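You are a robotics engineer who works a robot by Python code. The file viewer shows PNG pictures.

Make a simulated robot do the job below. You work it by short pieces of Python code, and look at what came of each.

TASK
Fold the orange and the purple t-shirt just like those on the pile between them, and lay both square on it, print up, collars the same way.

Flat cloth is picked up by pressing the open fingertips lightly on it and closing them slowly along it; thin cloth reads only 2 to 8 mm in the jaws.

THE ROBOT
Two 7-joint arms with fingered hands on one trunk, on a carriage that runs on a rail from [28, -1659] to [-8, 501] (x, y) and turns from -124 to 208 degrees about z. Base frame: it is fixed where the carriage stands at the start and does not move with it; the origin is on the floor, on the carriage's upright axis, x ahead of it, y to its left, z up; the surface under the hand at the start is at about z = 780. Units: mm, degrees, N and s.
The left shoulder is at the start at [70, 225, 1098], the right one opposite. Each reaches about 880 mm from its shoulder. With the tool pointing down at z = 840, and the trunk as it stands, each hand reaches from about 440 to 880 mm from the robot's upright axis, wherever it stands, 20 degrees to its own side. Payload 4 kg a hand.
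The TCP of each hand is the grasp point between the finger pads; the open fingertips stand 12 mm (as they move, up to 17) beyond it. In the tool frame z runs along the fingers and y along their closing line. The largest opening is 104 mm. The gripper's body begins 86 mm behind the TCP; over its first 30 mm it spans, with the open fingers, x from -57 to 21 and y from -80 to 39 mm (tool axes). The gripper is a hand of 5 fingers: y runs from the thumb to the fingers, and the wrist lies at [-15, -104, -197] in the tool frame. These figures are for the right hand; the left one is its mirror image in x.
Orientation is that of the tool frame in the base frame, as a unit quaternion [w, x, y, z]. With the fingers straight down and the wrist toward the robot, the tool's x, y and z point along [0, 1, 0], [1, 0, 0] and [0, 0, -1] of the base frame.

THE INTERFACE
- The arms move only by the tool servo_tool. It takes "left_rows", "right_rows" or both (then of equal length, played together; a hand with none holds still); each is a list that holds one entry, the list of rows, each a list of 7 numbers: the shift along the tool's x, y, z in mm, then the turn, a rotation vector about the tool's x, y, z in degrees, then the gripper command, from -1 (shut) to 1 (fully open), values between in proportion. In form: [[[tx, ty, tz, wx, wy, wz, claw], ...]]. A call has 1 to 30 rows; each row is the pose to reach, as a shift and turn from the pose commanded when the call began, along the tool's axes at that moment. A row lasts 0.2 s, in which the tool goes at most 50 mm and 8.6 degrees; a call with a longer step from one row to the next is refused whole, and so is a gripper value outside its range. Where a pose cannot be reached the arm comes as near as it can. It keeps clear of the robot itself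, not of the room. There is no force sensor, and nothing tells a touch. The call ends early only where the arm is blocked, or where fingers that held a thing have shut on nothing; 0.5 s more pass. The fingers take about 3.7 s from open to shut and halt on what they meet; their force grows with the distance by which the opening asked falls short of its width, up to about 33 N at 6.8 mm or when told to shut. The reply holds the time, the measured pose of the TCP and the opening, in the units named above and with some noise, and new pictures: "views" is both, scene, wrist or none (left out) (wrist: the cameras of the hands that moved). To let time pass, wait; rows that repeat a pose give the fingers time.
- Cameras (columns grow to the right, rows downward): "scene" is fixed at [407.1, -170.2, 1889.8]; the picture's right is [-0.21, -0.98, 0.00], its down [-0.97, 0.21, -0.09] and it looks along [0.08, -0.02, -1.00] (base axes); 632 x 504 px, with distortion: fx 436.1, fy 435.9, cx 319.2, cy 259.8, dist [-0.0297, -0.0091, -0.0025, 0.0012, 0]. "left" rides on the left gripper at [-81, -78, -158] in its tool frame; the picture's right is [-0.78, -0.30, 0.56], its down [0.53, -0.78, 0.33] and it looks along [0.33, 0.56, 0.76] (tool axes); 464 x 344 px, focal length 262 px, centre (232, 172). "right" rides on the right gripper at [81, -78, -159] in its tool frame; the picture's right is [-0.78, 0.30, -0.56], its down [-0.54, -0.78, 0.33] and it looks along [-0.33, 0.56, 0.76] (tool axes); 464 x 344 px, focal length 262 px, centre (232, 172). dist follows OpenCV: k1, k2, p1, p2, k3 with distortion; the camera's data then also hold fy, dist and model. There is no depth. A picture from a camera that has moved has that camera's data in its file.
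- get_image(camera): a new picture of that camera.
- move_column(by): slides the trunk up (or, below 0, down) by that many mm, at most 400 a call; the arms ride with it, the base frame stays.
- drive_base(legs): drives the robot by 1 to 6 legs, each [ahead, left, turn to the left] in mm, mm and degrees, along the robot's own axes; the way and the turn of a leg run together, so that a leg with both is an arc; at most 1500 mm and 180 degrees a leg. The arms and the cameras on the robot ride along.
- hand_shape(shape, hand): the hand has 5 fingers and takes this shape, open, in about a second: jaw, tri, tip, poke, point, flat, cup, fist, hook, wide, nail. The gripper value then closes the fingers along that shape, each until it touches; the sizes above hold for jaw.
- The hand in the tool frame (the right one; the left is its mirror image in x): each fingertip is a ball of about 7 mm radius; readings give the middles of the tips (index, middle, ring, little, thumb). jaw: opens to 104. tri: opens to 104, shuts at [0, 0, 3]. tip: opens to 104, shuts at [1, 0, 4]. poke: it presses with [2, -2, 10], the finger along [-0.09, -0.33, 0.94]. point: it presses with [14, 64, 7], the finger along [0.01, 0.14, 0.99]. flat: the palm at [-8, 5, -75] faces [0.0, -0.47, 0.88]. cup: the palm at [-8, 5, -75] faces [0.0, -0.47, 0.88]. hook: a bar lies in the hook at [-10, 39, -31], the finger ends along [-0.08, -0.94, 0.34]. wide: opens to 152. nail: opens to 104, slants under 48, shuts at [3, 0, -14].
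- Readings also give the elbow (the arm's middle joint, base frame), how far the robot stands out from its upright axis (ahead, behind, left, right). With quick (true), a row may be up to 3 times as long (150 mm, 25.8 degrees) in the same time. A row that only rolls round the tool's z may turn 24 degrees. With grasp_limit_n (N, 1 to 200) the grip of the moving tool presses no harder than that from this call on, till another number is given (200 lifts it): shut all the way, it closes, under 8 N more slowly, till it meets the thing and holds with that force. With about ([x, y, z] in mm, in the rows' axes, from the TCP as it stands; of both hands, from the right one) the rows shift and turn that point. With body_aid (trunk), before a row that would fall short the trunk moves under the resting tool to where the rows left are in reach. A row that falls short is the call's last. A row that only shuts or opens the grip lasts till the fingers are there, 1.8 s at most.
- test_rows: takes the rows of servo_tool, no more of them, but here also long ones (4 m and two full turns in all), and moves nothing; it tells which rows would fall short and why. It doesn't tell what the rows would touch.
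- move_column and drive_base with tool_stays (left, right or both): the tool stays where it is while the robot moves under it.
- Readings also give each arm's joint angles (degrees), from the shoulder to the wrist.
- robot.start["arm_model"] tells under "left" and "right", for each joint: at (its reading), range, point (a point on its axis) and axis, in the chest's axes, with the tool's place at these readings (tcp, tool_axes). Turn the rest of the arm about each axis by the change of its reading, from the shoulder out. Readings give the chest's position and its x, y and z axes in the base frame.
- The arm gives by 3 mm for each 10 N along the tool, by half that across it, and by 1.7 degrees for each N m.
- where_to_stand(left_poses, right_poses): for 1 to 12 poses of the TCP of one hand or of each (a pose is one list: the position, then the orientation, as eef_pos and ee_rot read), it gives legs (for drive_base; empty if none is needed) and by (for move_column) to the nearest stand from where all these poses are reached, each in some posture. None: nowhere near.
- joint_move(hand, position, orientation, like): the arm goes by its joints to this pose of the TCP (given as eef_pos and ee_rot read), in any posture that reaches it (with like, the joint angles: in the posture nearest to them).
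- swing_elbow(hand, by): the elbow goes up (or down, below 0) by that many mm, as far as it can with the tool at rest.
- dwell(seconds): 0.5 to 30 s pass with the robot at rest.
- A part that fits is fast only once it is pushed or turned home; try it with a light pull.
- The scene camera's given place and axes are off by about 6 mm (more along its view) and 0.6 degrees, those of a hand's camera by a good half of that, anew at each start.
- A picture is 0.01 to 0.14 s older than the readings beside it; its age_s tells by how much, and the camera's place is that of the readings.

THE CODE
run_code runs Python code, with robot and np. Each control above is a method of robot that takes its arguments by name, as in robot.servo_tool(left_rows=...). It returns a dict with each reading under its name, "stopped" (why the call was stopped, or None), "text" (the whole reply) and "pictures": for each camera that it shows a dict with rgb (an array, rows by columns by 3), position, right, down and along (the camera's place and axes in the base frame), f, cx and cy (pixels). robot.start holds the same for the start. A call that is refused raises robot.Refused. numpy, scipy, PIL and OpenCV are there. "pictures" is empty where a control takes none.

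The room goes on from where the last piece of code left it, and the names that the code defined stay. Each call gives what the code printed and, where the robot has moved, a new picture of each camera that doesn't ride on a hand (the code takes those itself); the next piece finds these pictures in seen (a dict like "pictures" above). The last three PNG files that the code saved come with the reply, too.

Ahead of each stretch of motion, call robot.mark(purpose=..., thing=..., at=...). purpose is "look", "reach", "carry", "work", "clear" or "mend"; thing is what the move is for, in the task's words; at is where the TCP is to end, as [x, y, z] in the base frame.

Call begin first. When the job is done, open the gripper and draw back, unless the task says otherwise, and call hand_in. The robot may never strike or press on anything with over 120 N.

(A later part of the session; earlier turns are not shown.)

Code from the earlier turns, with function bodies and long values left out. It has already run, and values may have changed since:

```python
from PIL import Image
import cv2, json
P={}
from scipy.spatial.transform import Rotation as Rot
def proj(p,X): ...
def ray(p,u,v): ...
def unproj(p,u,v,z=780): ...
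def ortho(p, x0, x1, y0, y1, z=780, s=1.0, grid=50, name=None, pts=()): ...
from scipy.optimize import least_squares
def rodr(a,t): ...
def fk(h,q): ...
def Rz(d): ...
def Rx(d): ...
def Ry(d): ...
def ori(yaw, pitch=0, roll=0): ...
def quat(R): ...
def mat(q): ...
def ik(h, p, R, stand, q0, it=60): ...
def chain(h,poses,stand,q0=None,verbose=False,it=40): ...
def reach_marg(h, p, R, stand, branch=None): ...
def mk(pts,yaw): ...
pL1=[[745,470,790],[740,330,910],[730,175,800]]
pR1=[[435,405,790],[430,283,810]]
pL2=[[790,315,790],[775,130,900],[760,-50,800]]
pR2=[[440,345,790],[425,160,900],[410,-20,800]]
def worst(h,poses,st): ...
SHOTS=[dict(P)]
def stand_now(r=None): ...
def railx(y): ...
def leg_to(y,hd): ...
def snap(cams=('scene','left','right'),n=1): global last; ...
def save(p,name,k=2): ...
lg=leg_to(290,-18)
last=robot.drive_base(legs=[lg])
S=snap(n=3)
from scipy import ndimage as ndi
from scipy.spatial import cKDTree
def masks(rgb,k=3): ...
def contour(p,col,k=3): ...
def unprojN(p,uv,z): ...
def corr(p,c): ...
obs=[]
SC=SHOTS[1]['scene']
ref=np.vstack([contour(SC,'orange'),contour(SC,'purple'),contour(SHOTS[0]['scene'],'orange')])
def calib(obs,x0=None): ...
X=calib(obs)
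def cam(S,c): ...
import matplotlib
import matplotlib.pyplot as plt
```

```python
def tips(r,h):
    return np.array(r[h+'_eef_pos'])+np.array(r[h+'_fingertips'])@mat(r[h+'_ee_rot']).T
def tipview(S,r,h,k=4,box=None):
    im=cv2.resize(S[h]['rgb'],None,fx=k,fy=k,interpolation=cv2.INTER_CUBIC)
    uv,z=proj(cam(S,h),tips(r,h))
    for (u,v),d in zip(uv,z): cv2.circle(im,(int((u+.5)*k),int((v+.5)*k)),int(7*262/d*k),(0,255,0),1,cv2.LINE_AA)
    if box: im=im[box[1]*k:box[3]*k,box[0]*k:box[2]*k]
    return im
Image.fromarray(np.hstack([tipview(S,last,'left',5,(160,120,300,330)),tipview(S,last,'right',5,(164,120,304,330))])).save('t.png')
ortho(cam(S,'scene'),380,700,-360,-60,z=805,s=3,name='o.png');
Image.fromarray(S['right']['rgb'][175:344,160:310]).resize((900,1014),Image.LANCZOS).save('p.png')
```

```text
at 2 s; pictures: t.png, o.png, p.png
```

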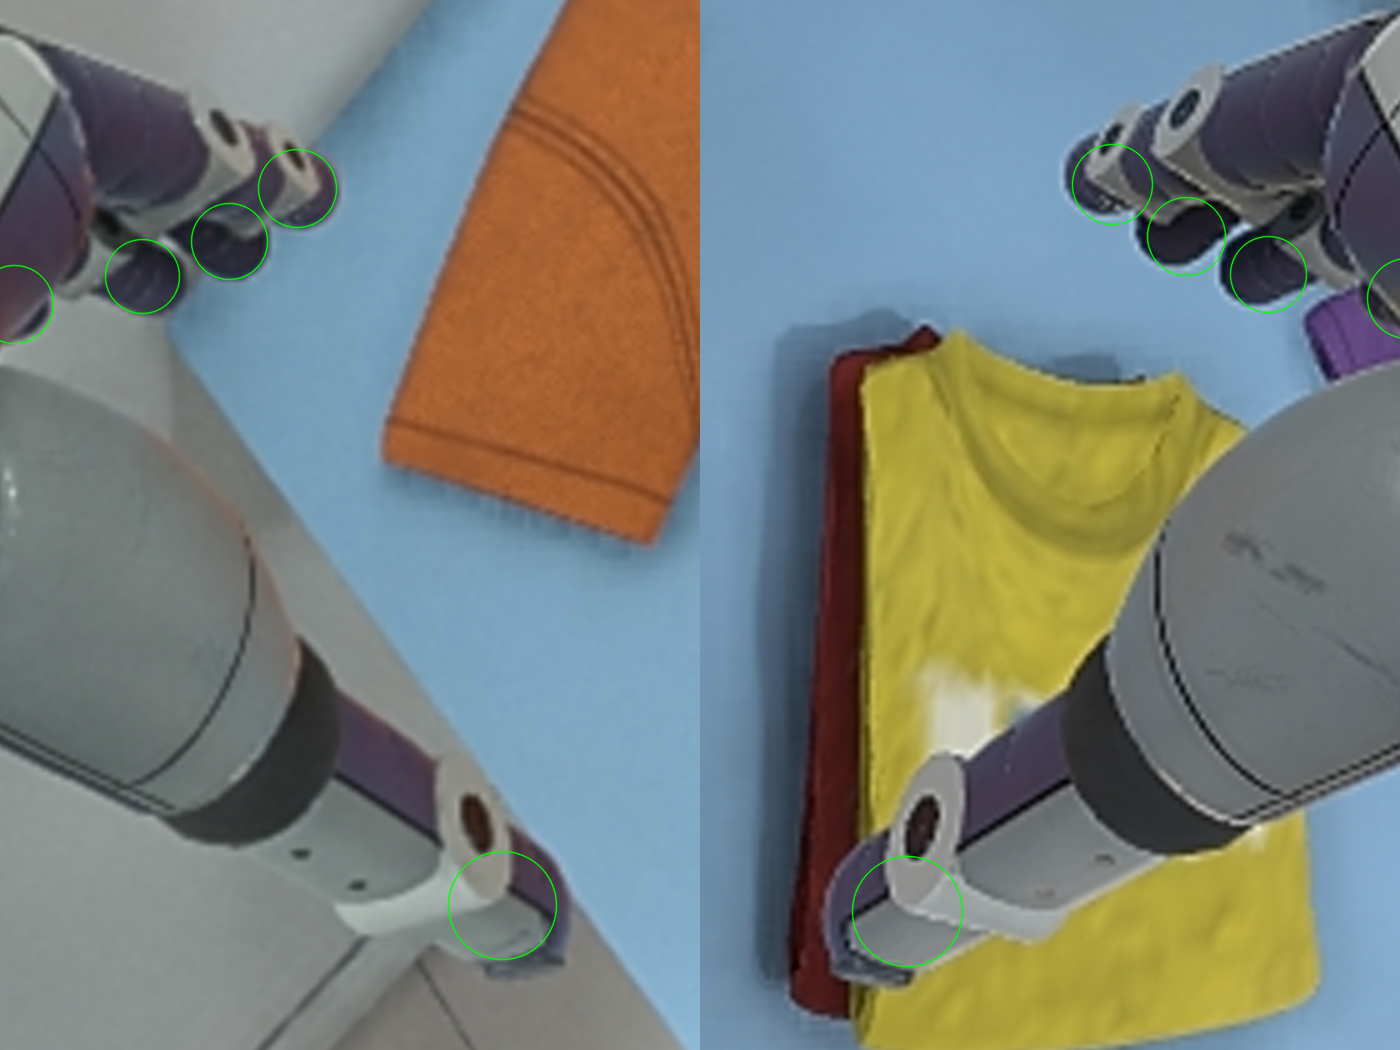

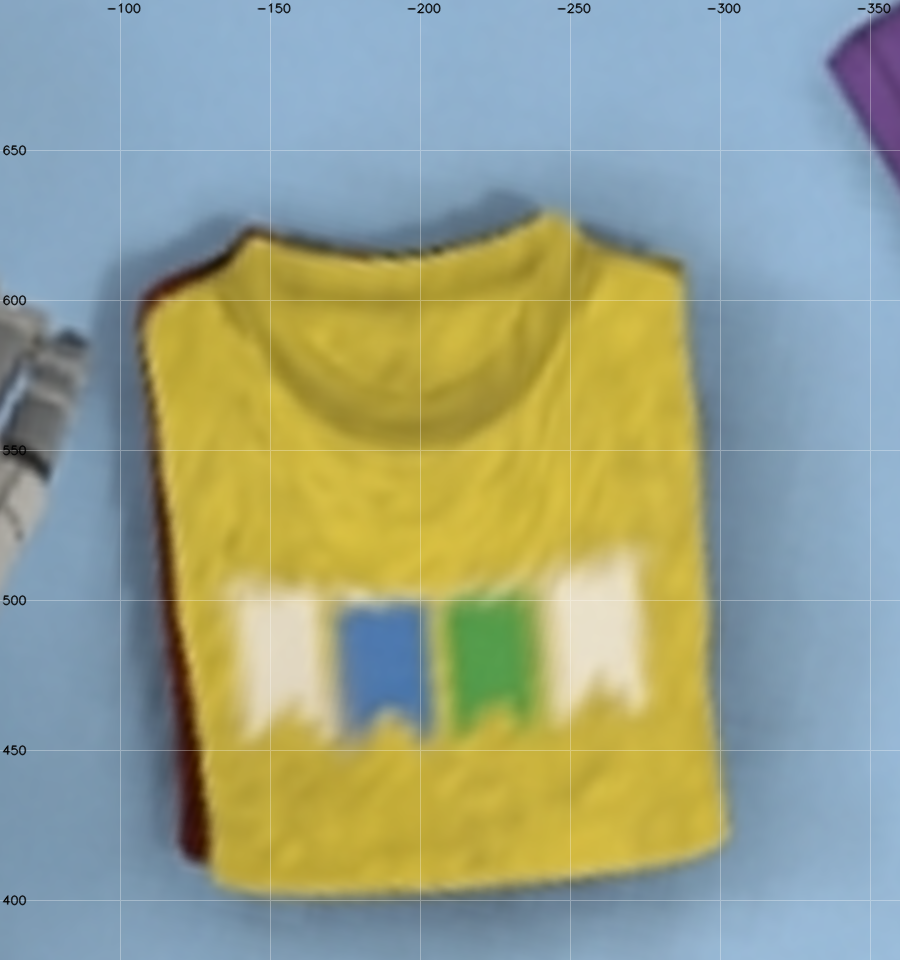

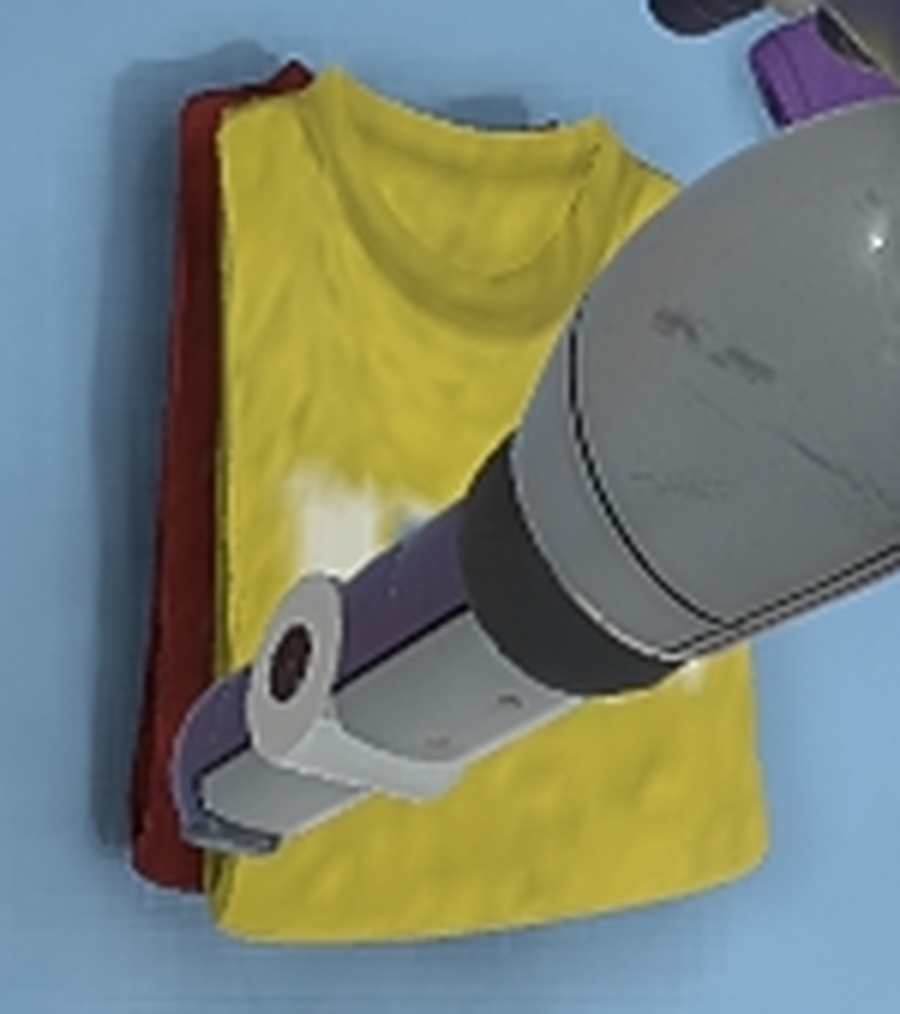

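```python
def tri(views):
    A=np.zeros((3,3));b=np.zeros(3)
    for p,(u,v) in views:
        d=ray(p,u,v); d/=np.linalg.norm(d); M=np.eye(3)-np.outer(d,d); A+=M; b+=M@p['position']
    return np.linalg.solve(A,b)
sc=cam(S,'scene'); rc=cam(S,'right')
def o2uv(c,r): return proj(sc,[700-r/3,-60-c/3,805])[0]
def p2uv(c,r): return (160+c/6-.5,175+r/6-.5)
for n,a,b in [('collarL',(252,232),(335,68)),('collarR',(550,211),(600,117)),('shoulderL',(145,320),(218,115)),('nearL',(215,880),(220,930)),('nearR',(728,845),(762,860)),('redL',(180,858),(135,875)),('neck',(415,445),(490,335))]:
    print(n,np.round(tri([(sc,o2uv(*a)),(rc,p2uv(*b))]),1))
ortho(sc,370,910,-60,540,z=783,s=2,name='o.png');
ortho(sc,310,850,-900,-300,z=783,s=2,name='o2.png');
ortho(cam(S,'left'),370,910,-60,540,z=783,s=2,name='o3.png');
```

```text
collarL [ 619.5 -144.9  813.8]
collarR [ 627.4 -242.9  813.9]
shoulderL [ 592.1 -108.7  818.6]
nearL [ 405.8 -131.9  817. ]
nearR [ 418.3 -301.4  815.3]
redL [ 413.9 -119.6  795.3]
neck [ 549.2 -198.   820.5]
at 2 s; pictures: o.png, o2.png, o3.png
```

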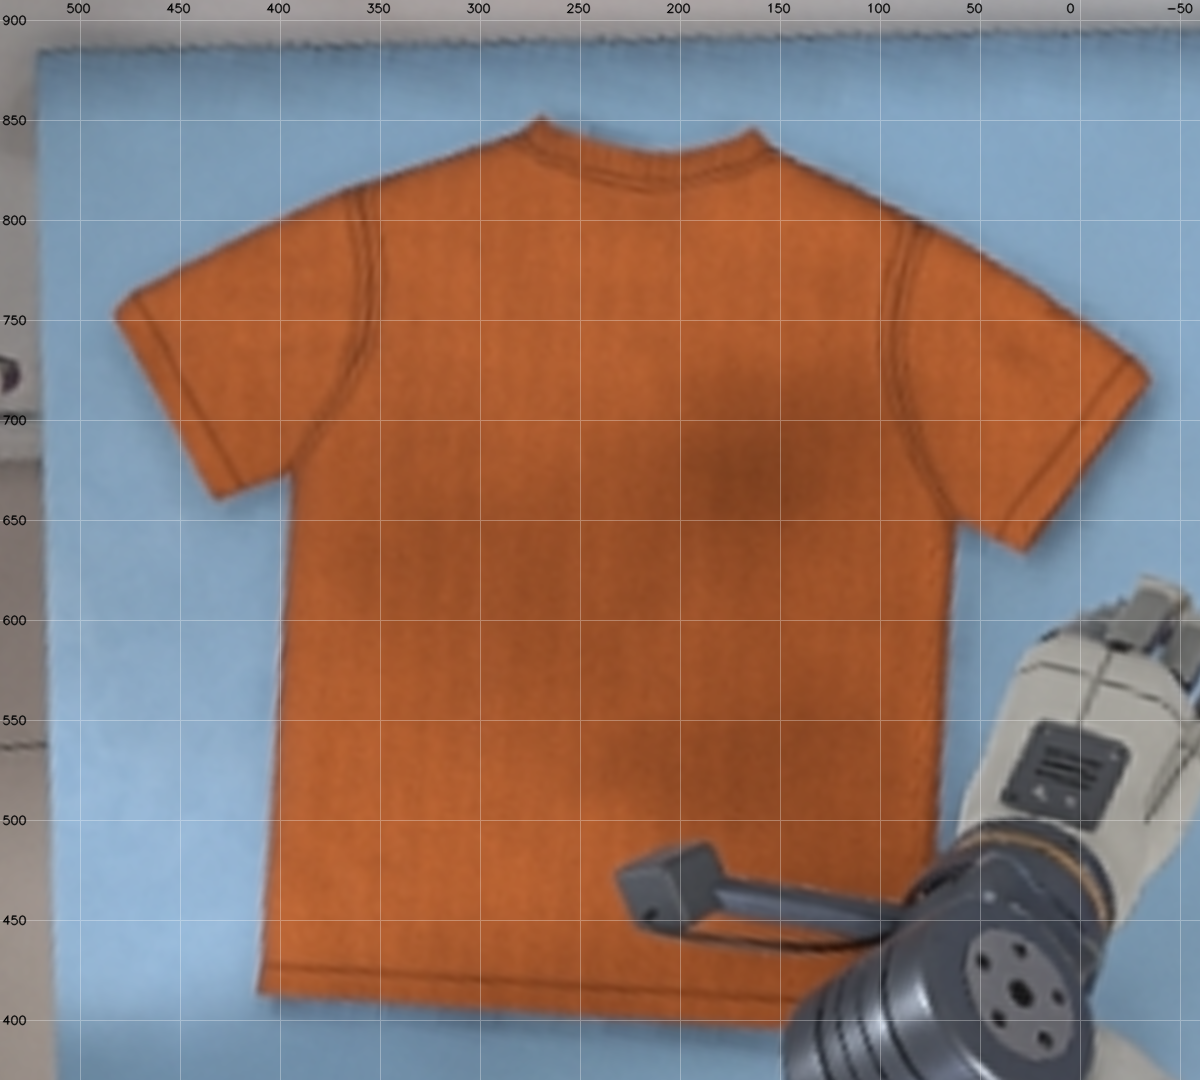

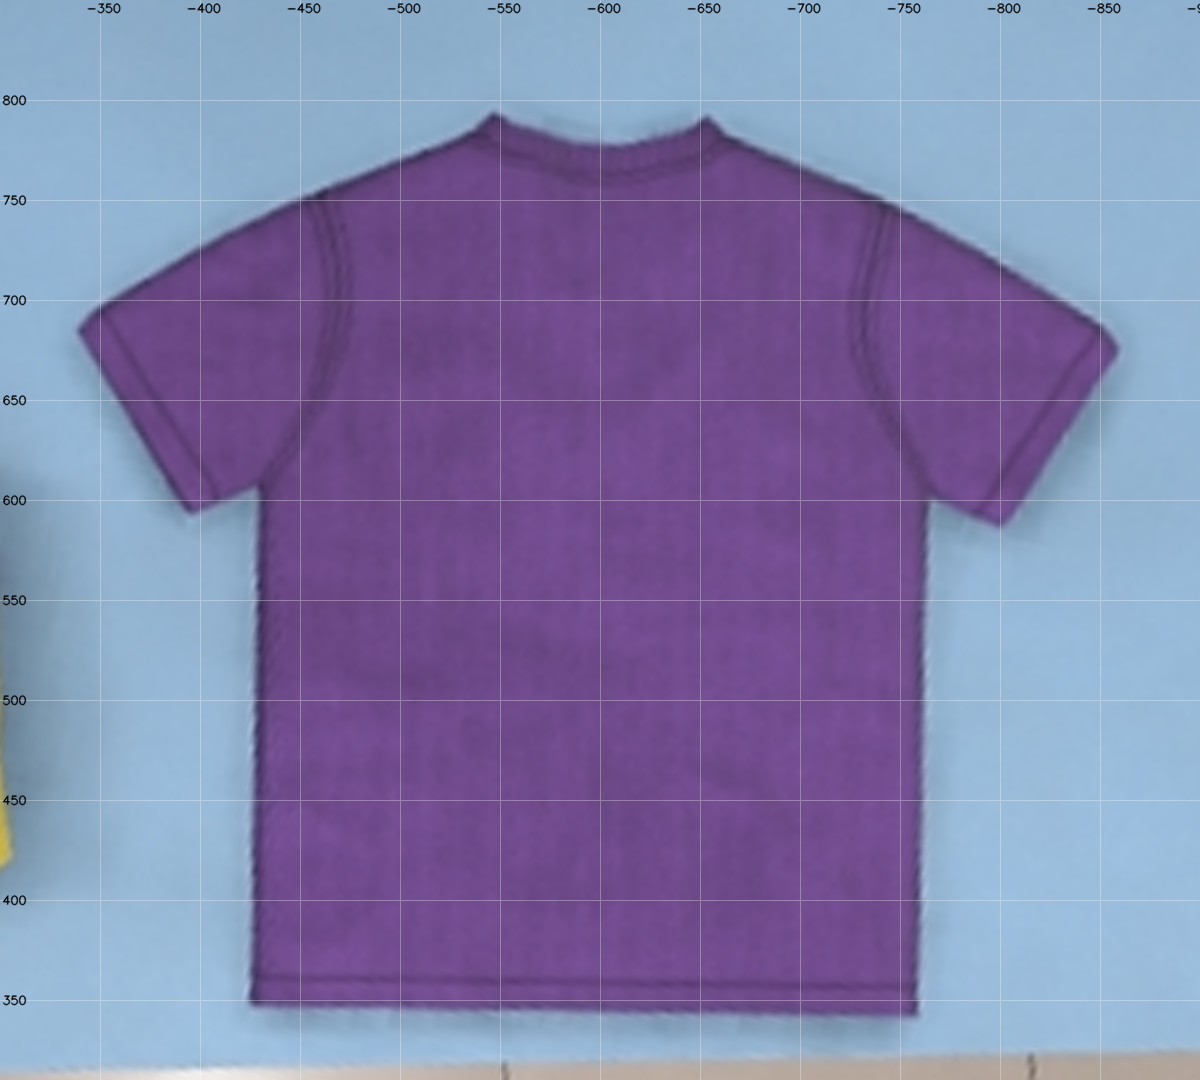

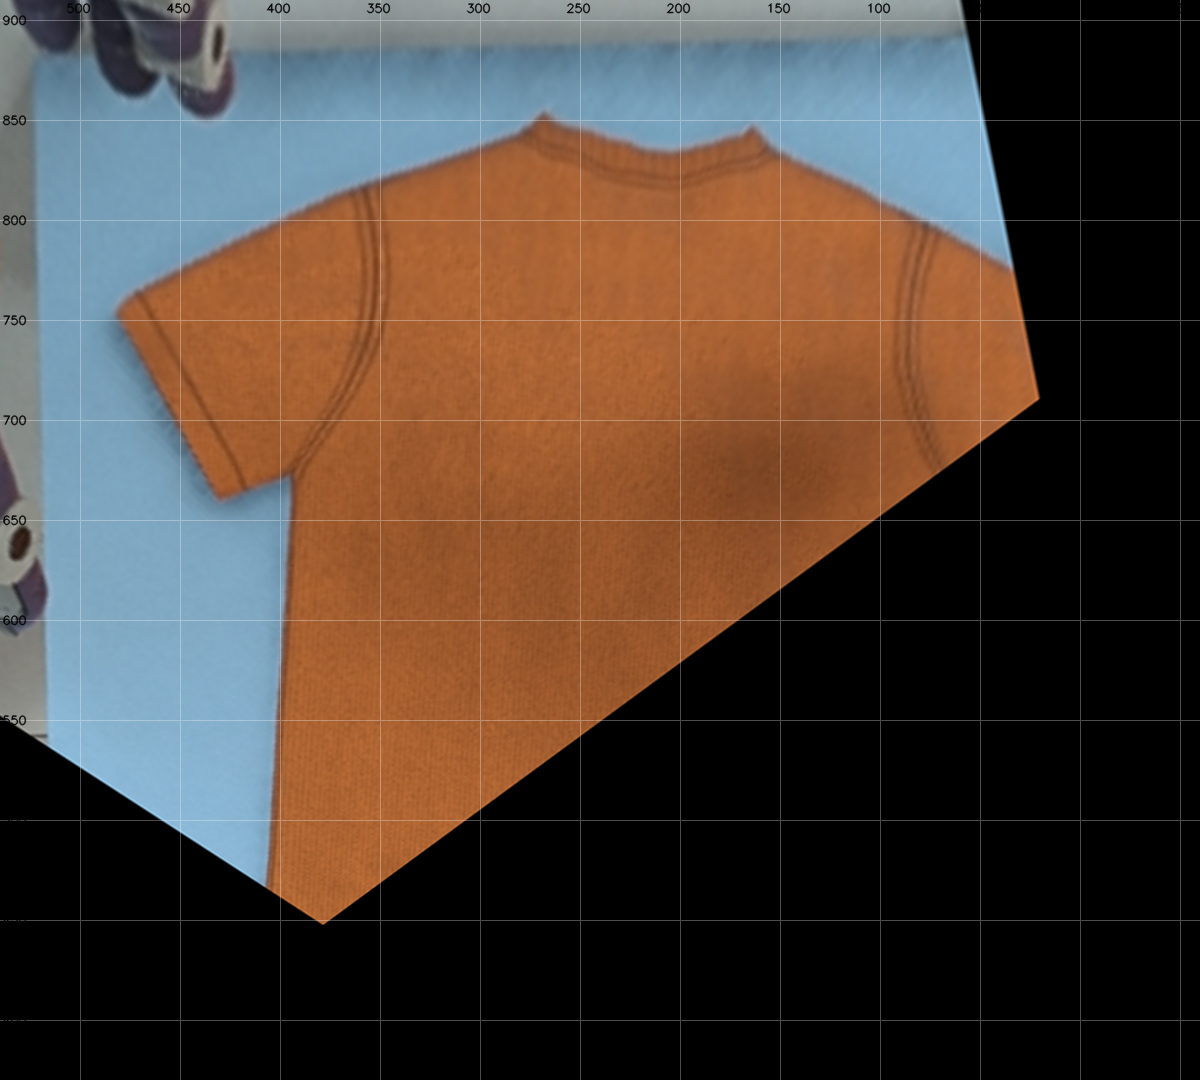

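```python
from scipy.interpolate import PchipInterpolator, CubicSpline
from scipy.spatial.transform import Slerp
cmd={}
def sync(h,w=None):
    cmd[h]=(np.array(last[h+'_eef_pos'],float),mat(last[h+'_ee_rot']),cmd[h][2] if (w is None and h in cmd) else (104 if w is None else w))
sync('left');sync('right')
def rows_for(h,poses):
    p0,R0_,w0=cmd[h]; out=[]
    for p,R,w in poses:
        out.append([float(v) for v in np.r_[R0_.T@(np.array(p)-p0),np.degrees(Rot.from_matrix(R0_.T@R).as_rotvec()),np.clip(2*w/104-1,-1,1)]])
    return out
def ease(n,a=.2):
    t=(np.arange(200)+.5)/200; v=np.minimum(1,np.minimum(t,1-t)/a+.15); s=np.r_[0,np.cumsum(v)]; s/=s[-1]
    return np.interp(np.arange(1,n+1)/n,np.linspace(0,1,201),s)
def path(h,keys,n,ts=None,start=None,a=.2):
    # keys: (pos,R,w); None keeps the former value
    K=[start or cmd[h]]
    for p,R,w in keys: K.append((K[-1][0] if p is None else np.array(p,float),K[-1][1] if R is None else R,K[-1][2] if w is None else w))
    Pn=np.array([k[0] for k in K])
    if ts is None:
        d=[np.linalg.norm(Pn[i+1]-Pn[i])+3*np.degrees((Rot.from_matrix(K[i][1].T@K[i+1][1])).magnitude())+1e-3 for i in range(len(K)-1)]
        ts=np.r_[0,np.cumsum(d)]/np.sum(d)
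    else: ts=np.r_[0,ts]
    s=np.clip(ease(n,a),0,ts[-1]); f=PchipInterpolator(ts,Pn); sl=Slerp(ts,Rot.from_matrix([k[1] for k in K]))
    return [(f(t),sl(t).as_matrix(),float(np.interp(t,ts,[k[2] for k in K]))) for t in s]
def steps(h,poses):
    Q=[cmd[h]]+list(poses)
    return round(max(np.linalg.norm(Q[i+1][0]-Q[i][0]) for i in range(len(poses))),1),round(max(np.degrees(Rot.from_matrix(Q[i][1].T@Q[i+1][1]).magnitude()) for i in range(len(poses))),1)
def test(**pl):
    for h in pl: print(h,'steps',steps(h,pl[h]))
    r=robot.test_rows(**{h+'_rows':[rows_for(h,pl[h])] for h in pl}); print(r['text']); return r
def status():
    for h in ['left','right']:
        e=np.array(last[h+'_eef_pos'])-cmd[h][0]; a=np.degrees(Rot.from_matrix(mat(last[h+'_ee_rot'])@cmd[h][1].T).as_rotvec())
        print(h,last[h+'_eef_pos'],'err',np.round(e,1),np.round(a,1),'w',last[h+'_width'],'q',last[h+'_joint angles'])
    print('t',last['time_s'],'stopped',last['stopped'],'chest',last['chest position'])
def run(opts={},quiet=False,**pl):
    global last
    last=robot.servo_tool(**{h+'_rows':[rows_for(h,pl[h])] for h in pl},**opts)
    for h in pl: cmd[h]=(np.array(pl[h][-1][0],float),pl[h][-1][1],pl[h][-1][2])
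    if not quiet or last['stopped']: status()
    if last['stopped']:
        print(last['text'])
        for h in pl: sync(h)
    return last
class Fr:
    def __init__(s,o,ang): s.o=np.array([o[0],o[1],0.]); s.a=ang; s.R=Rz(ang)
    def __call__(s,u,v,z=0): return s.o+s.R@np.array([u,v,z],float)
    def inv(s,p): return (s.R.T@(np.array([p[0],p[1],0.])-s.o))[:2]
FO=Fr((402.5,245),-3.65)
for q in [(753,483),(660,431),(675,393),(413,411),(720,-35),(634,27),(852,269),(817,360)]: print(q,np.round(FO.inv(q)))
gL=FO(315,212,850); gR=FO(22,131,860); print(gL,gR)
pl=path('left',[(gL,ori(-80),48)],12); test(left=pl)
q,e,m,pts=ik('right',gR,ori(78),stand_now(),[41,13,-61,101,51,-71,-12]); print(q,e,m,pts[3])
q0=np.array(last['right_joint angles']); st=stand_now()
for t in np.linspace(0,1,9):
    tt,Rt,pts,_=fk('right',q0+(q-q0)*t); print(np.round(Rz(st[2])@tt+[st[0],st[1],st[3]]),np.round(Rz(st[2])@Rt[:,2],2))
```

```text
(753, 483) [335. 260.]
(660, 431) [245. 202.]
(675, 393) [263. 165.]
(413, 411) [ -0. 166.]
(720, -35) [ 335. -259.]
(634, 27) [ 245. -203.]
(852, 269) [447.  53.]
(817, 360) [406. 141.]
[730.35726419 436.5166163  850.        ] [432.79502257 374.33372185 860.        ]
left steps (np.float64(19.6), np.float64(6.1))
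every row is in reach
left fingertips at the last pose, as now bent (base frame): [[735.0, 379.0, 847.0], [752.0, 381.0, 846.0], [768.0, 383.0, 850.0], [783.0, 389.0, 869.0], [720.0, 496.0, 848.0]]
[ 66.6091158   -1.65272353 -72.80724111  92.85923235  71.74909922
 -70.92615178  -8.55479143] 3.0738984258184985e-13 21.347276466223214 [300.92848616 -12.61026132 968.64286725]
[ 501.  -48. 1024.] [-0. -0. -1.]
[ 496.  119. 1025.] [-0.13  0.57 -0.81]
[ 464.  242. 1094.] [-0.32  0.92 -0.23]
[ 467.  292. 1186.] [-0.24  0.85  0.46]
[ 526.  293. 1233.] [0.22 0.52 0.83]
[ 603.  290. 1190.] [0.77 0.21 0.6 ]
[ 631.  313. 1071.] [ 0.99  0.09 -0.07]
[569. 351. 939.] [ 0.67  0.09 -0.74]
[433. 374. 860.] [-0. -0. -1.]
at 2 s; pictures: scene
```

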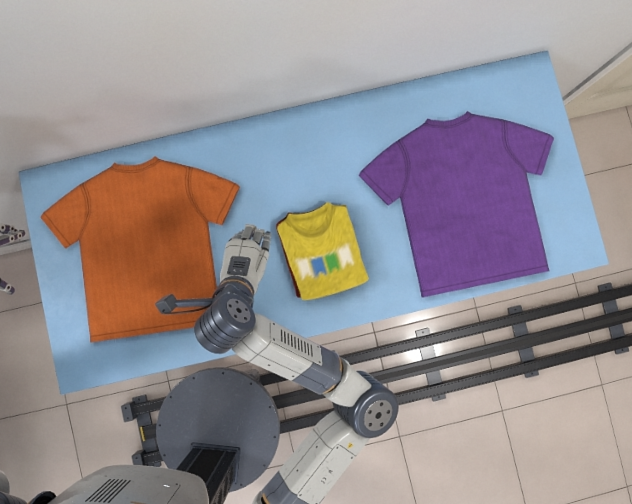

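```python
gL=FO(318,217,830); gR=FO(18,137,850)
robot.mark(purpose='reach',thing='orange t-shirt, left sleeve',at=gL.tolist())
run(left=path('left',[(gL+[-15,0,70],ori(-68),45),(gL,ori(-80),36)],13))
print(last['left_fingertips'])
q,e,m,pts=ik('right',gR,ori(78),stand_now(),[66,0,-72,93,71,-71,-8]); print(q)
robot.mark(purpose='reach',thing='orange t-shirt, left hem corner',at=gR.tolist())
try:
    last=robot.joint_move(hand='right',position=gR.tolist(),orientation=quat(ori(78)),like=[float(v) for v in q]); sync('right'); status(); print(last['text'])
except robot.Refused as ex: print('refused',ex)
S=snap(n=2); save(S['left'],'left.png'); save(S['right'],'right.png')
```

```text
left [733.5, 442.4, 829.5] err [-0.2  1.1 -0.5] [-0.4  0.2 -0.1] w 34.5 q [58.2, 38.6, -29.0, 53.0, 79.7, -86.8, -63.7]
right [501.6, -45.1, 1024.5] err [0.  2.2 0.6] [-0.  -0.2  0. ] w 103.6 q [79.7, 38.4, -54.2, 105.5, -123.8, 100.4, -127.7]
t 5.2 stopped None chest [-5.1, 293.0, 1097.9]
[[-6.1, 24.8, 4.2], [10.9, 25.4, 4.3], [27.5, 26.6, 0.8], [42.1, 28.4, -11.9], [-0.2, -24.5, 3.3]]
[ 69.95686365  -0.7870605  -78.14702382  92.96639809  74.23945305
 -65.62392747  -6.68731872]
left [733.5, 442.5, 829.9] err [-0.2  1.2 -0.1] [-0.2  0.2 -0. ] w 35.0 q [58.2, 38.7, -29.0, 53.1, 79.7, -86.7, -63.6]
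right [428.8, 381.2, 849.8] err [0. 0. 0.] [0. 0. 0.] w 103.8 q [69.0, -1.0, -77.3, 93.0, 73.2, -66.5, -6.8]
t 10.3 stopped None chest [-5.2, 292.8, 1098.1]
time_s: 10.3
left_eef_pos: [733.5, 442.5, 829.9]
left_ee_rot: [0.002, 0.996, 0.087, -0.002]
left_width: 35.0
left_shape: jaw
left_fingertips: [[-6.1, 24.8, 4.2], [10.9, 25.4, 4.3], [27.5, 26.6, 0.8], [42.1, 28.4, -11.9], [-0.2, -24.5, 3.3]]
left_joint angles: [58.2, 38.7, -29.0, 53.1, 79.7, -86.7, -63.6]
left_elbow: [421.0, 608.0, 970.0]
right_eef_pos: [428.8, 381.2, 849.8]
right_ee_rot: [0.001, 0.105, 0.994, 0.0]
right_width: 103.8
right_shape: jaw
right_fingertips: [[6.1, 58.6, 3.6], [-10.9, 58.6, 3.2], [-27.5, 59.8, -0.3], [-43.3, 57.5, -19.3], [-0.6, -58.9, 2.6]]
right_joint angles: [69.0, -1.0, -77.3, 93.0, 73.2, -66.5, -6.8]
right_elbow: [305.0, -15.0, 979.9]
trunk travel left (down, up): [-593.0, 347.0]
robot x, y, heading: [-7.4, 297.4, -17.5]
stands out: [820.0, 260.0, 520.0, 2100.0]
chest position: [-5.2, 292.8, 1098.1]
chest axes: [[0.9527, -0.304, 0.0001], [0.304, 0.9527, 0.0002], [-0.0001, -0.0002, 1.0]]
at 10 s; pictures: scene, left.png, right.png
```

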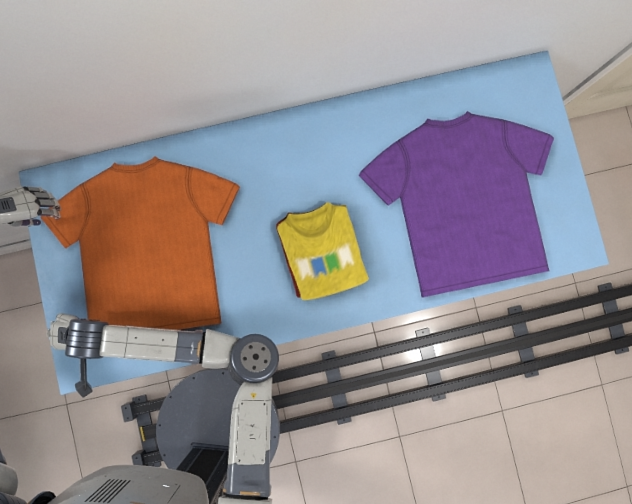

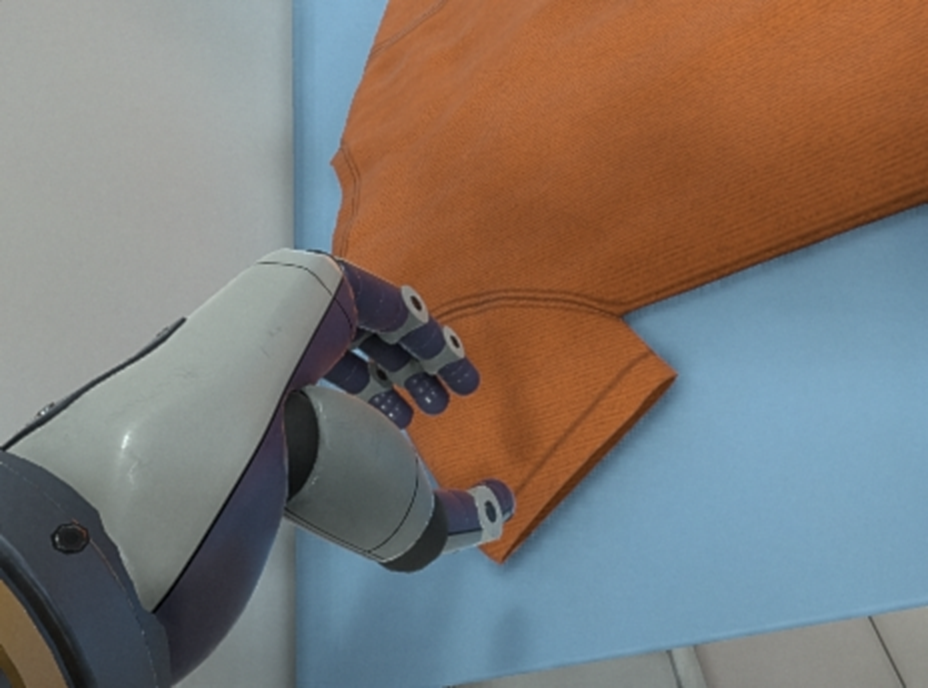

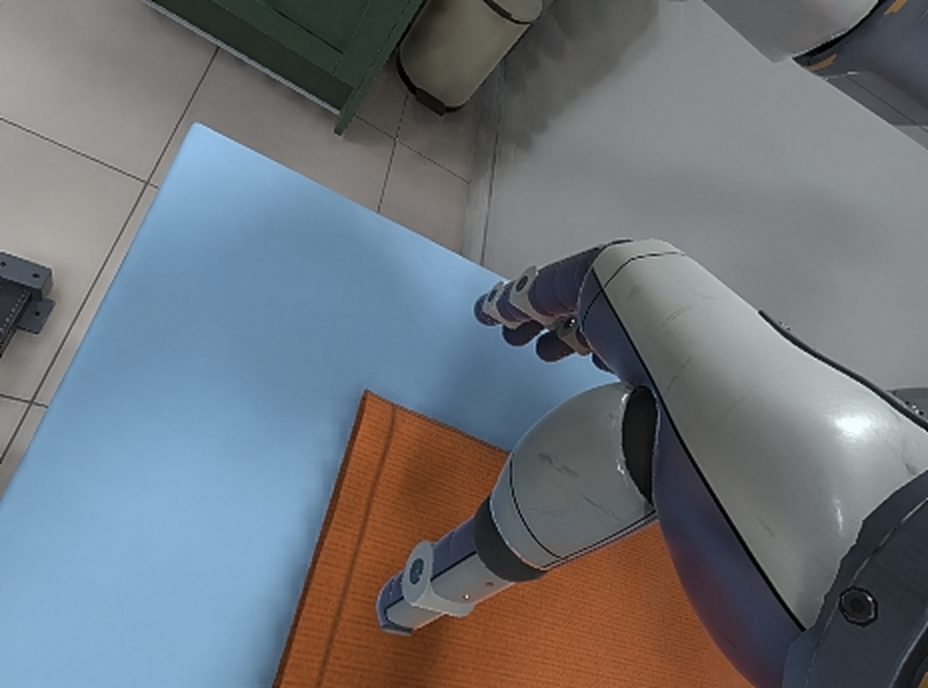

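```python
for c in ['left','right']:
    uv=contour(S[c],'orange'); obs.append((c,S[c],uv[::4]))
X2=calib(obs,X); print(np.round(X2,2).tolist())
sc=cam(S,'scene')
im=cv2.resize(S['scene']['rgb'][370:410,40:80],None,fx=16,fy=16,interpolation=cv2.INTER_CUBIC)
im2=cv2.resize(S['right']['rgb'][42:82,78:118],None,fx=16,fy=16,interpolation=cv2.INTER_CUBIC)
Image.fromarray(np.hstack([im,im2])).save('t.png')
ortho(cam(S,'left'),620,900,300,560,z=783,s=3.5,name='o.png',pts=tips(last,'left'));
ortho(cam(S,'right'),280,560,280,540,z=783,s=3.5,name='o2.png',pts=tips(last,'right'));
```

```text
rms 0.8943704474803283 sd z 1.7771472802849726
[0.04, -2.46, 7.24, -0.56, 0.45, 0.17, 2.21, -1.1, -7.41, -0.12, 0.18, -0.17, -2.94, 1.67, -2.52, -0.56, 0.07, 0.06, 779.94]
at 10 s; pictures: t.png, o.png, o2.png
```

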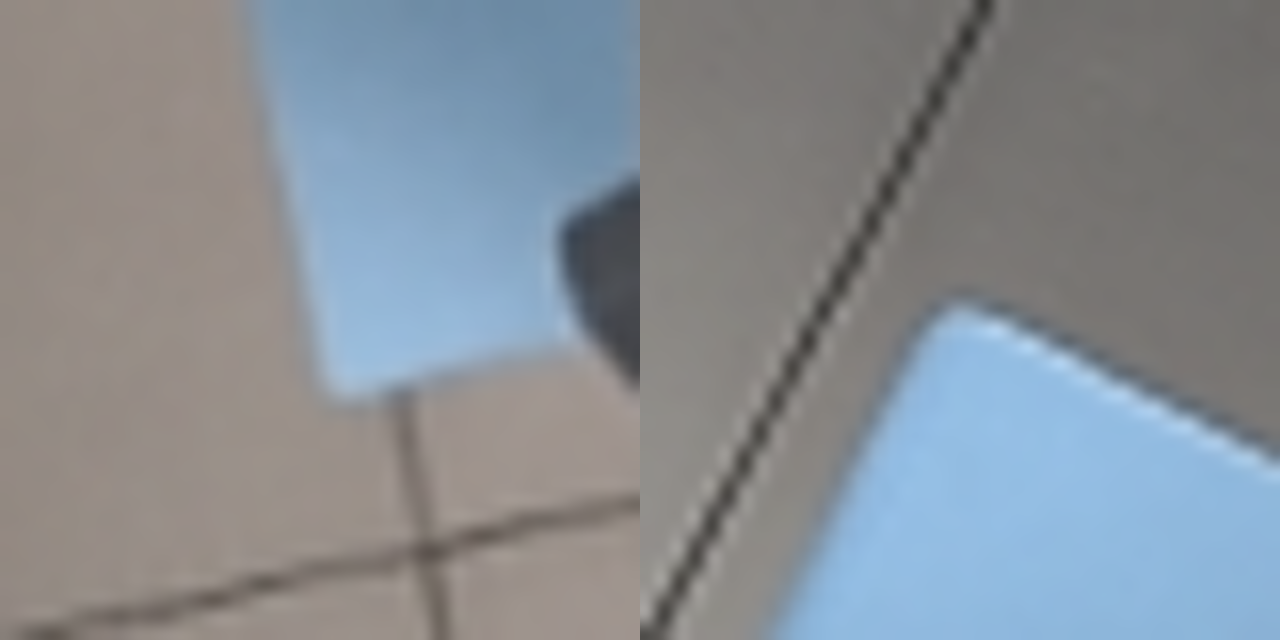

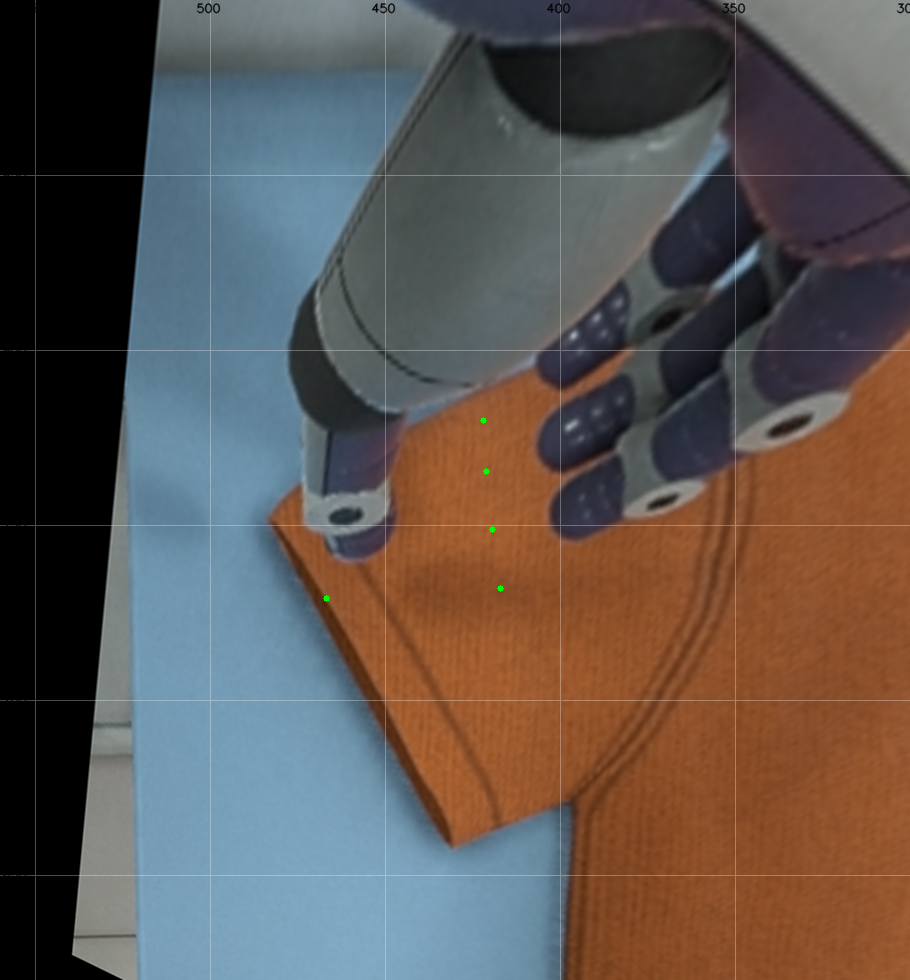

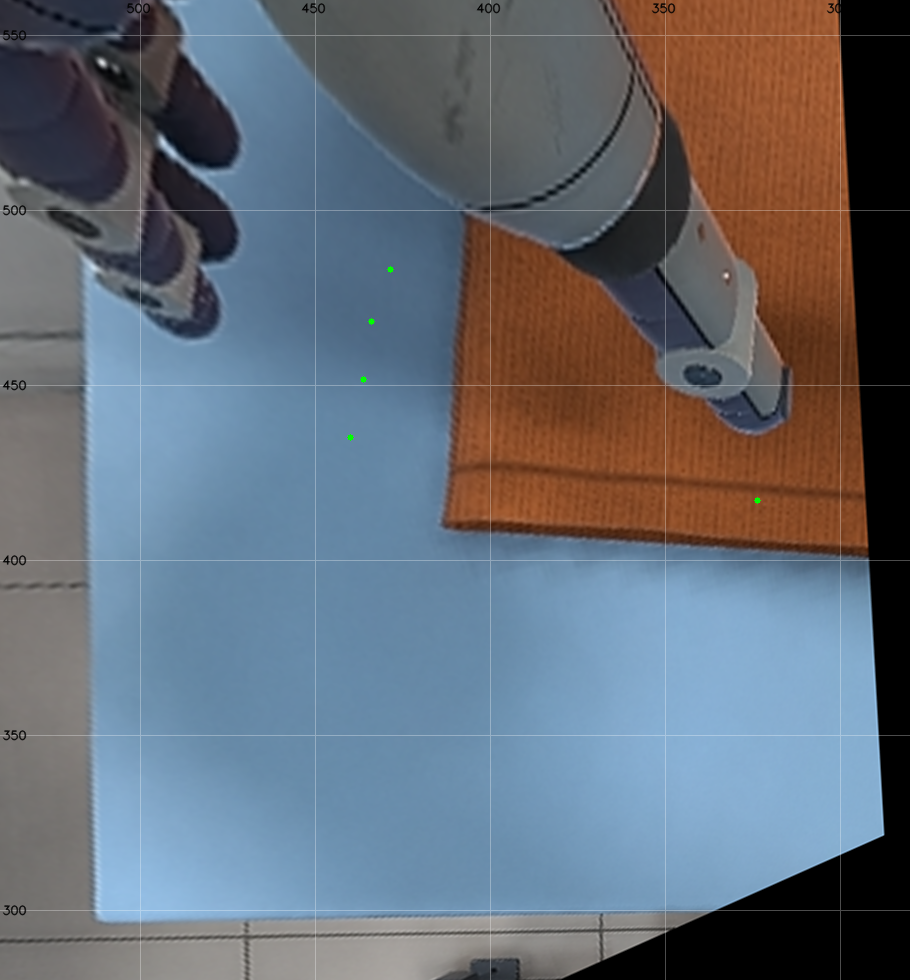

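```python
X=X2
gL=FO(319,210,795); gR=FO(19,133,795)
robot.mark(purpose='reach',thing='orange t-shirt, left sleeve and hem corner',at=gL.tolist())
run(left=path('left',[(gL,ori(-80),41)],12),right=path('right',[(gR+[0,0,22],ori(80),48),(gR,ori(80),41)],12))
print(last['left_fingertips'],last['right_fingertips'])
run(left=path('left',[(gL-[0,0,3],None,None)],1),right=path('right',[(gR-[0,0,3],None,None)],1))
print(last['left_fingertips'],last['right_fingertips'])
S=snap(('left','right'),n=2)
def both(S,name='w.png',k=4,bl=(130,130,330,330),br=(134,130,334,330)):
    a=[cv2.resize(S[h]['rgb'][b[1]:b[3],b[0]:b[2]],None,fx=k,fy=k,interpolation=cv2.INTER_CUBIC) for h,b in [('left',bl),('right',br)]]
    Image.fromarray(np.hstack(a)).save(name)
both(S)
```

```text
left [734.0, 435.8, 794.7] err [-0.2  1.5 -0.3] [-0.2  0.2 -0. ] w 40.0 q [55.9, 37.0, -29.1, 50.9, 79.0, -83.6, -66.0]
right [430.4, 376.3, 794.9] err [ 0.5 -0.2 -0.1] [-0.1  0.  -0.2] w 40.7 q [64.1, 0.0, -80.4, 90.2, 71.5, -62.6, -12.9]
t 13.4 stopped None chest [-5.0, 293.0, 1098.1]
[[-5.5, 29.0, 4.5], [11.4, 27.2, 4.1], [27.4, 27.9, -0.8], [42.7, 30.4, -11.4], [-0.2, -27.7, 3.3]] [[5.0, 27.0, 4.2], [-11.5, 27.2, 4.2], [-27.0, 28.8, 0.0], [-43.1, 30.3, -12.2], [0.1, -27.8, 3.5]]
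left [734.0, 435.7, 793.5] err [-0.2  1.4  1.5] [-0.4  0.2 -0. ] w 40.5 q [55.8, 36.9, -29.0, 50.7, 79.0, -83.4, -66.3]
right [430.2, 376.4, 793.3] err [ 0.3 -0.1  1.3] [-0.  -0.1 -0.2] w 40.9 q [63.9, 0.0, -80.5, 90.0, 71.4, -62.4, -13.0]
t 14.1 stopped None chest [-5.5, 292.9, 1098.2]
[[-5.5, 29.0, 4.5], [11.4, 27.2, 4.1], [27.4, 27.9, -0.8], [42.7, 30.4, -11.4], [-0.2, -27.7, 3.3]] [[5.0, 27.0, 4.2], [-11.5, 27.2, 4.2], [-27.0, 28.8, 0.0], [-43.1, 30.3, -12.2], [0.1, -27.8, 3.5]]
at 14 s; pictures: scene, w.png
```

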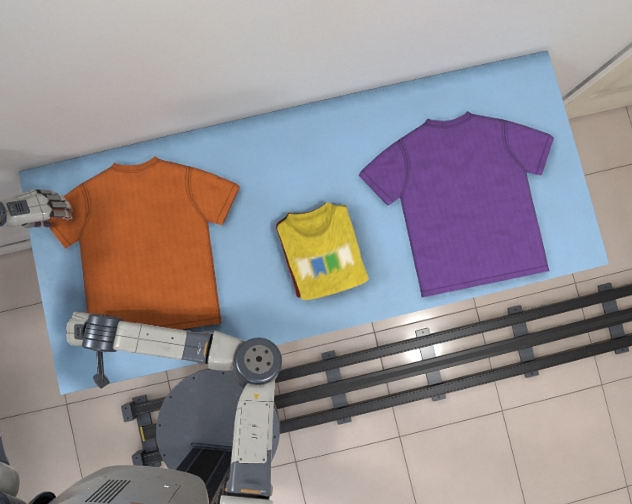

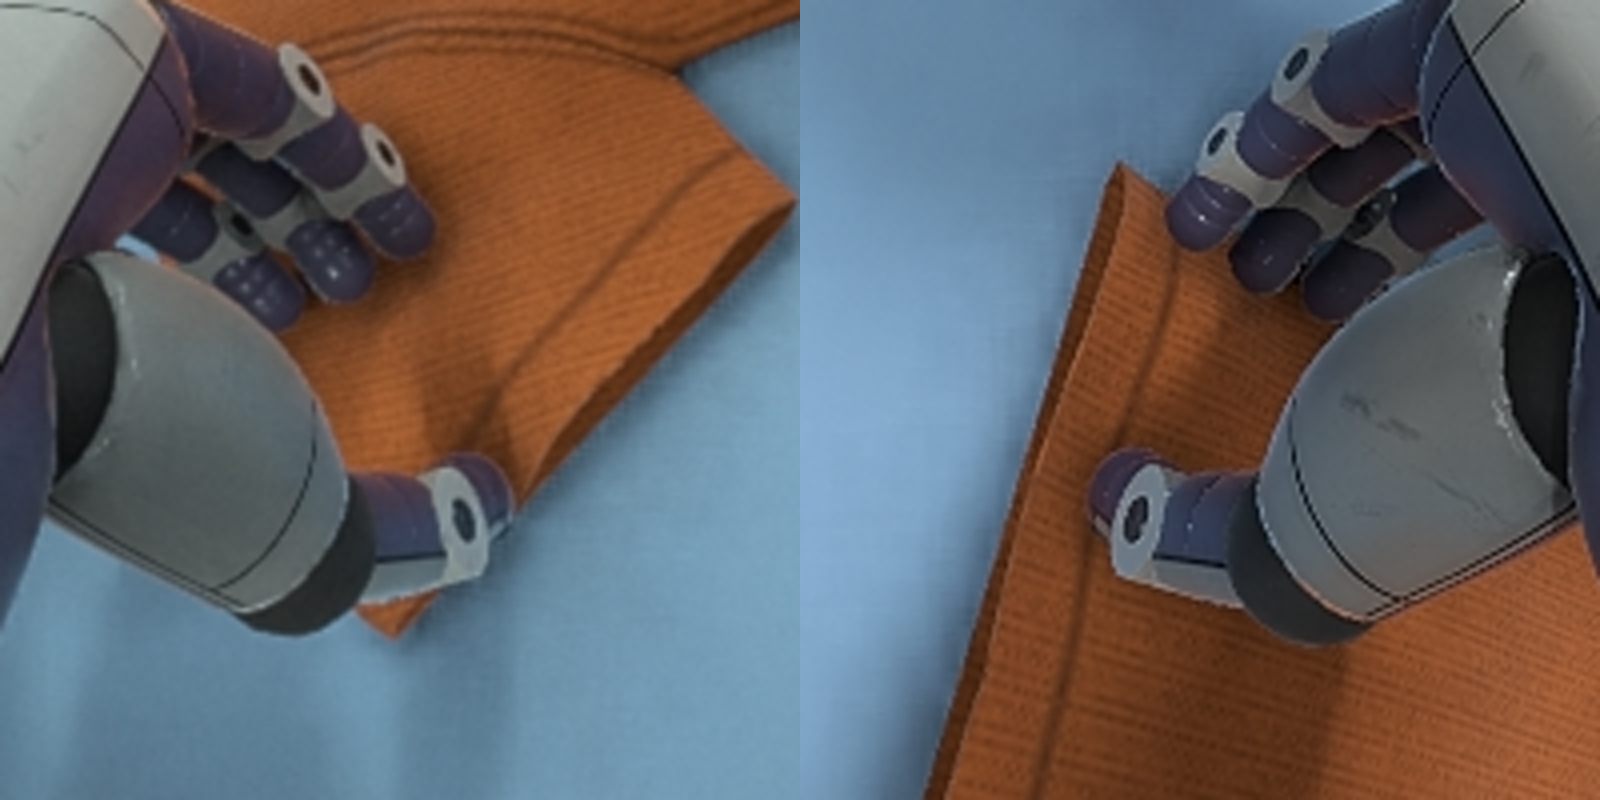

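```python
def pinch(h,side,z,n=9,wend=6):
    # side: +1 fingers stay put, -1 thumb stays put, 0 symmetric
    p,R,w=cmd[h]; out=[]
    for ww in np.linspace(w,0,n+1)[1:]:
        q=p+side*R[:,1]*(w-max(ww,wend))/2; q[2]=z; out.append((q,R,ww))
    return out+[out[-1]]*2
robot.mark(purpose='work',thing='orange t-shirt, pinch left sleeve and hem corner',at=(cmd['left'][0]+[3,-17,-1]).tolist())
run(left=pinch('left',1,791),right=pinch('right',-1,791))
print(last['left_fingertips'],last['right_fingertips'])
S=snap(('left','right'),n=2); both(S)
```

```text
left [737.0, 417.9, 792.3] err [-0.3  0.9  1.3] [ 0.  -0.1 -0.1] w 0.0 q [56.6, 35.1, -29.8, 50.1, 77.7, -82.6, -65.4]
right [427.3, 359.2, 793.4] err [ 0.4 -0.1  2.4] [ 0.1 -0.2 -0.2] w 1.8 q [63.6, 2.9, -80.0, 92.6, 71.8, -62.6, -13.6]
t 17.1 stopped None chest [-5.8, 292.8, 1098.1]
[[-8.3, 6.0, 2.9], [10.3, -1.6, -0.8], [27.3, 2.3, 0.6], [42.5, 4.1, -11.8], [-1.3, 13.1, -5.8]] [[7.8, 5.1, 4.5], [-10.1, 11.3, 3.9], [-28.5, 2.9, 0.5], [-43.1, 5.2, -12.1], [-0.5, 5.0, -2.5]]
at 17 s; pictures: scene, w.png
```

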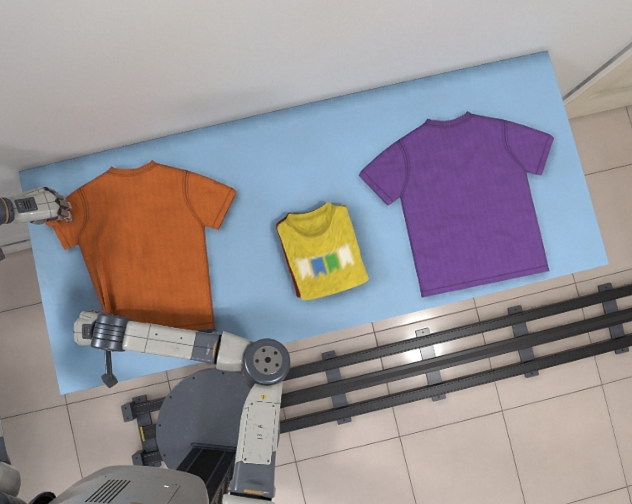

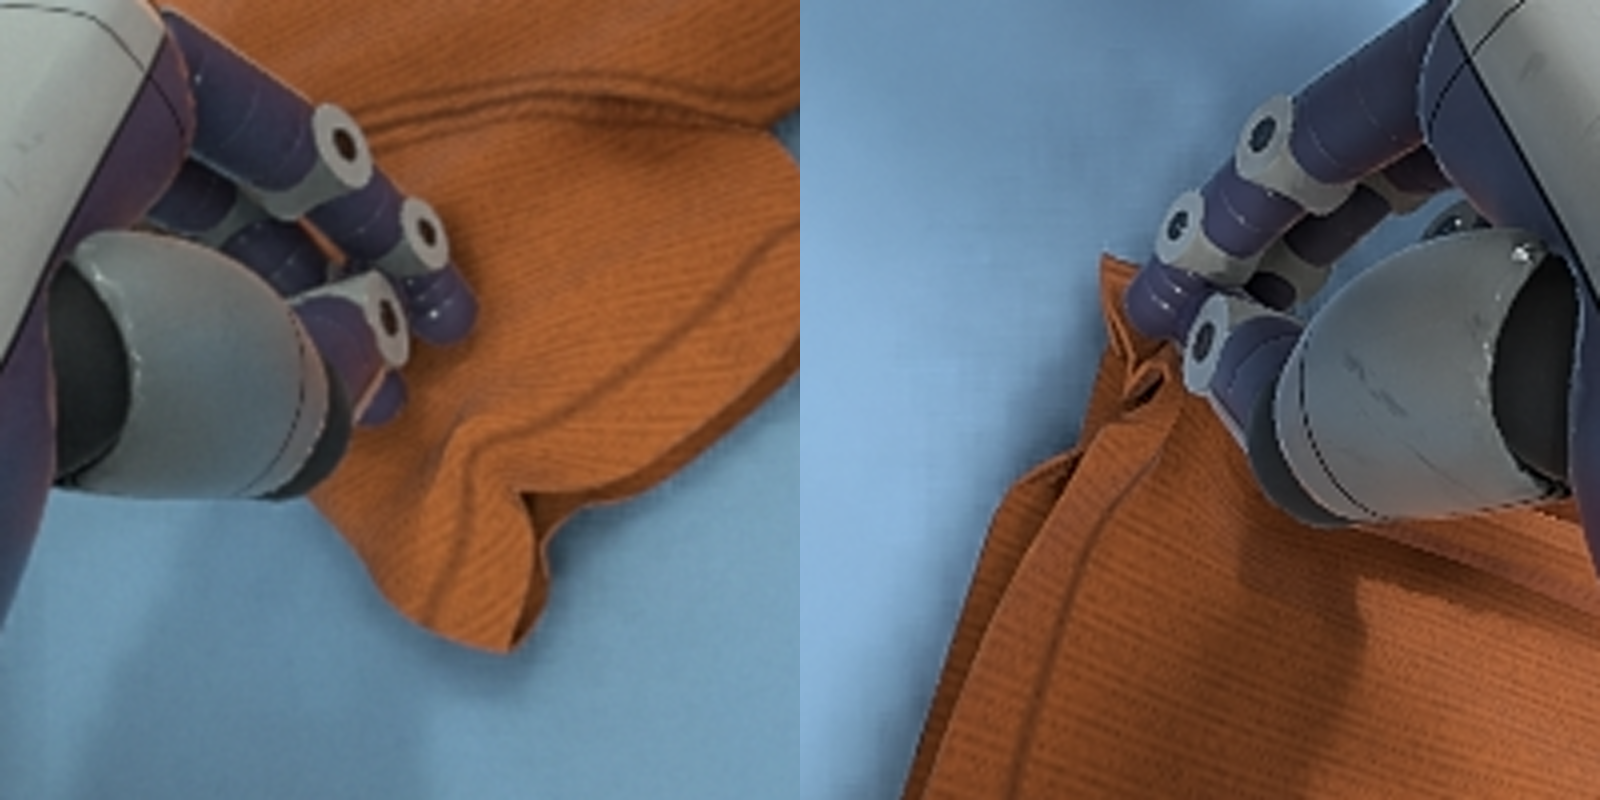

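```python
S=snap(n=3)
ortho(cam(S,'scene'),350,910,-60,560,z=783,s=1.8,name='o.png',pts=np.vstack([tips(last,'left'),tips(last,'right')]));
both(S,k=7,bl=(180,170,290,300),br=(174,170,284,300))
Image.fromarray(np.hstack([S['left']['rgb'],S['right']['rgb']])).resize((1856,688),Image.LANCZOS).save('t.png')
print(np.round(tips(last,'left'),1),np.round(tips(last,'right'),1))
```

```text
[[729.9 410.6 789.4]
 [746.9 421.2 793.1]
 [764.3 420.3 791.8]
 [779.6 421.1 804.2]
 [738.  404.8 798.1]] [[420.5 365.6 788.9]
 [439.3 368.5 789.6]
 [455.9 357.  793. ]
 [470.6 356.7 805.7]
 [428.7 364.  795.9]]
at 17 s; pictures: o.png, w.png, t.png
```

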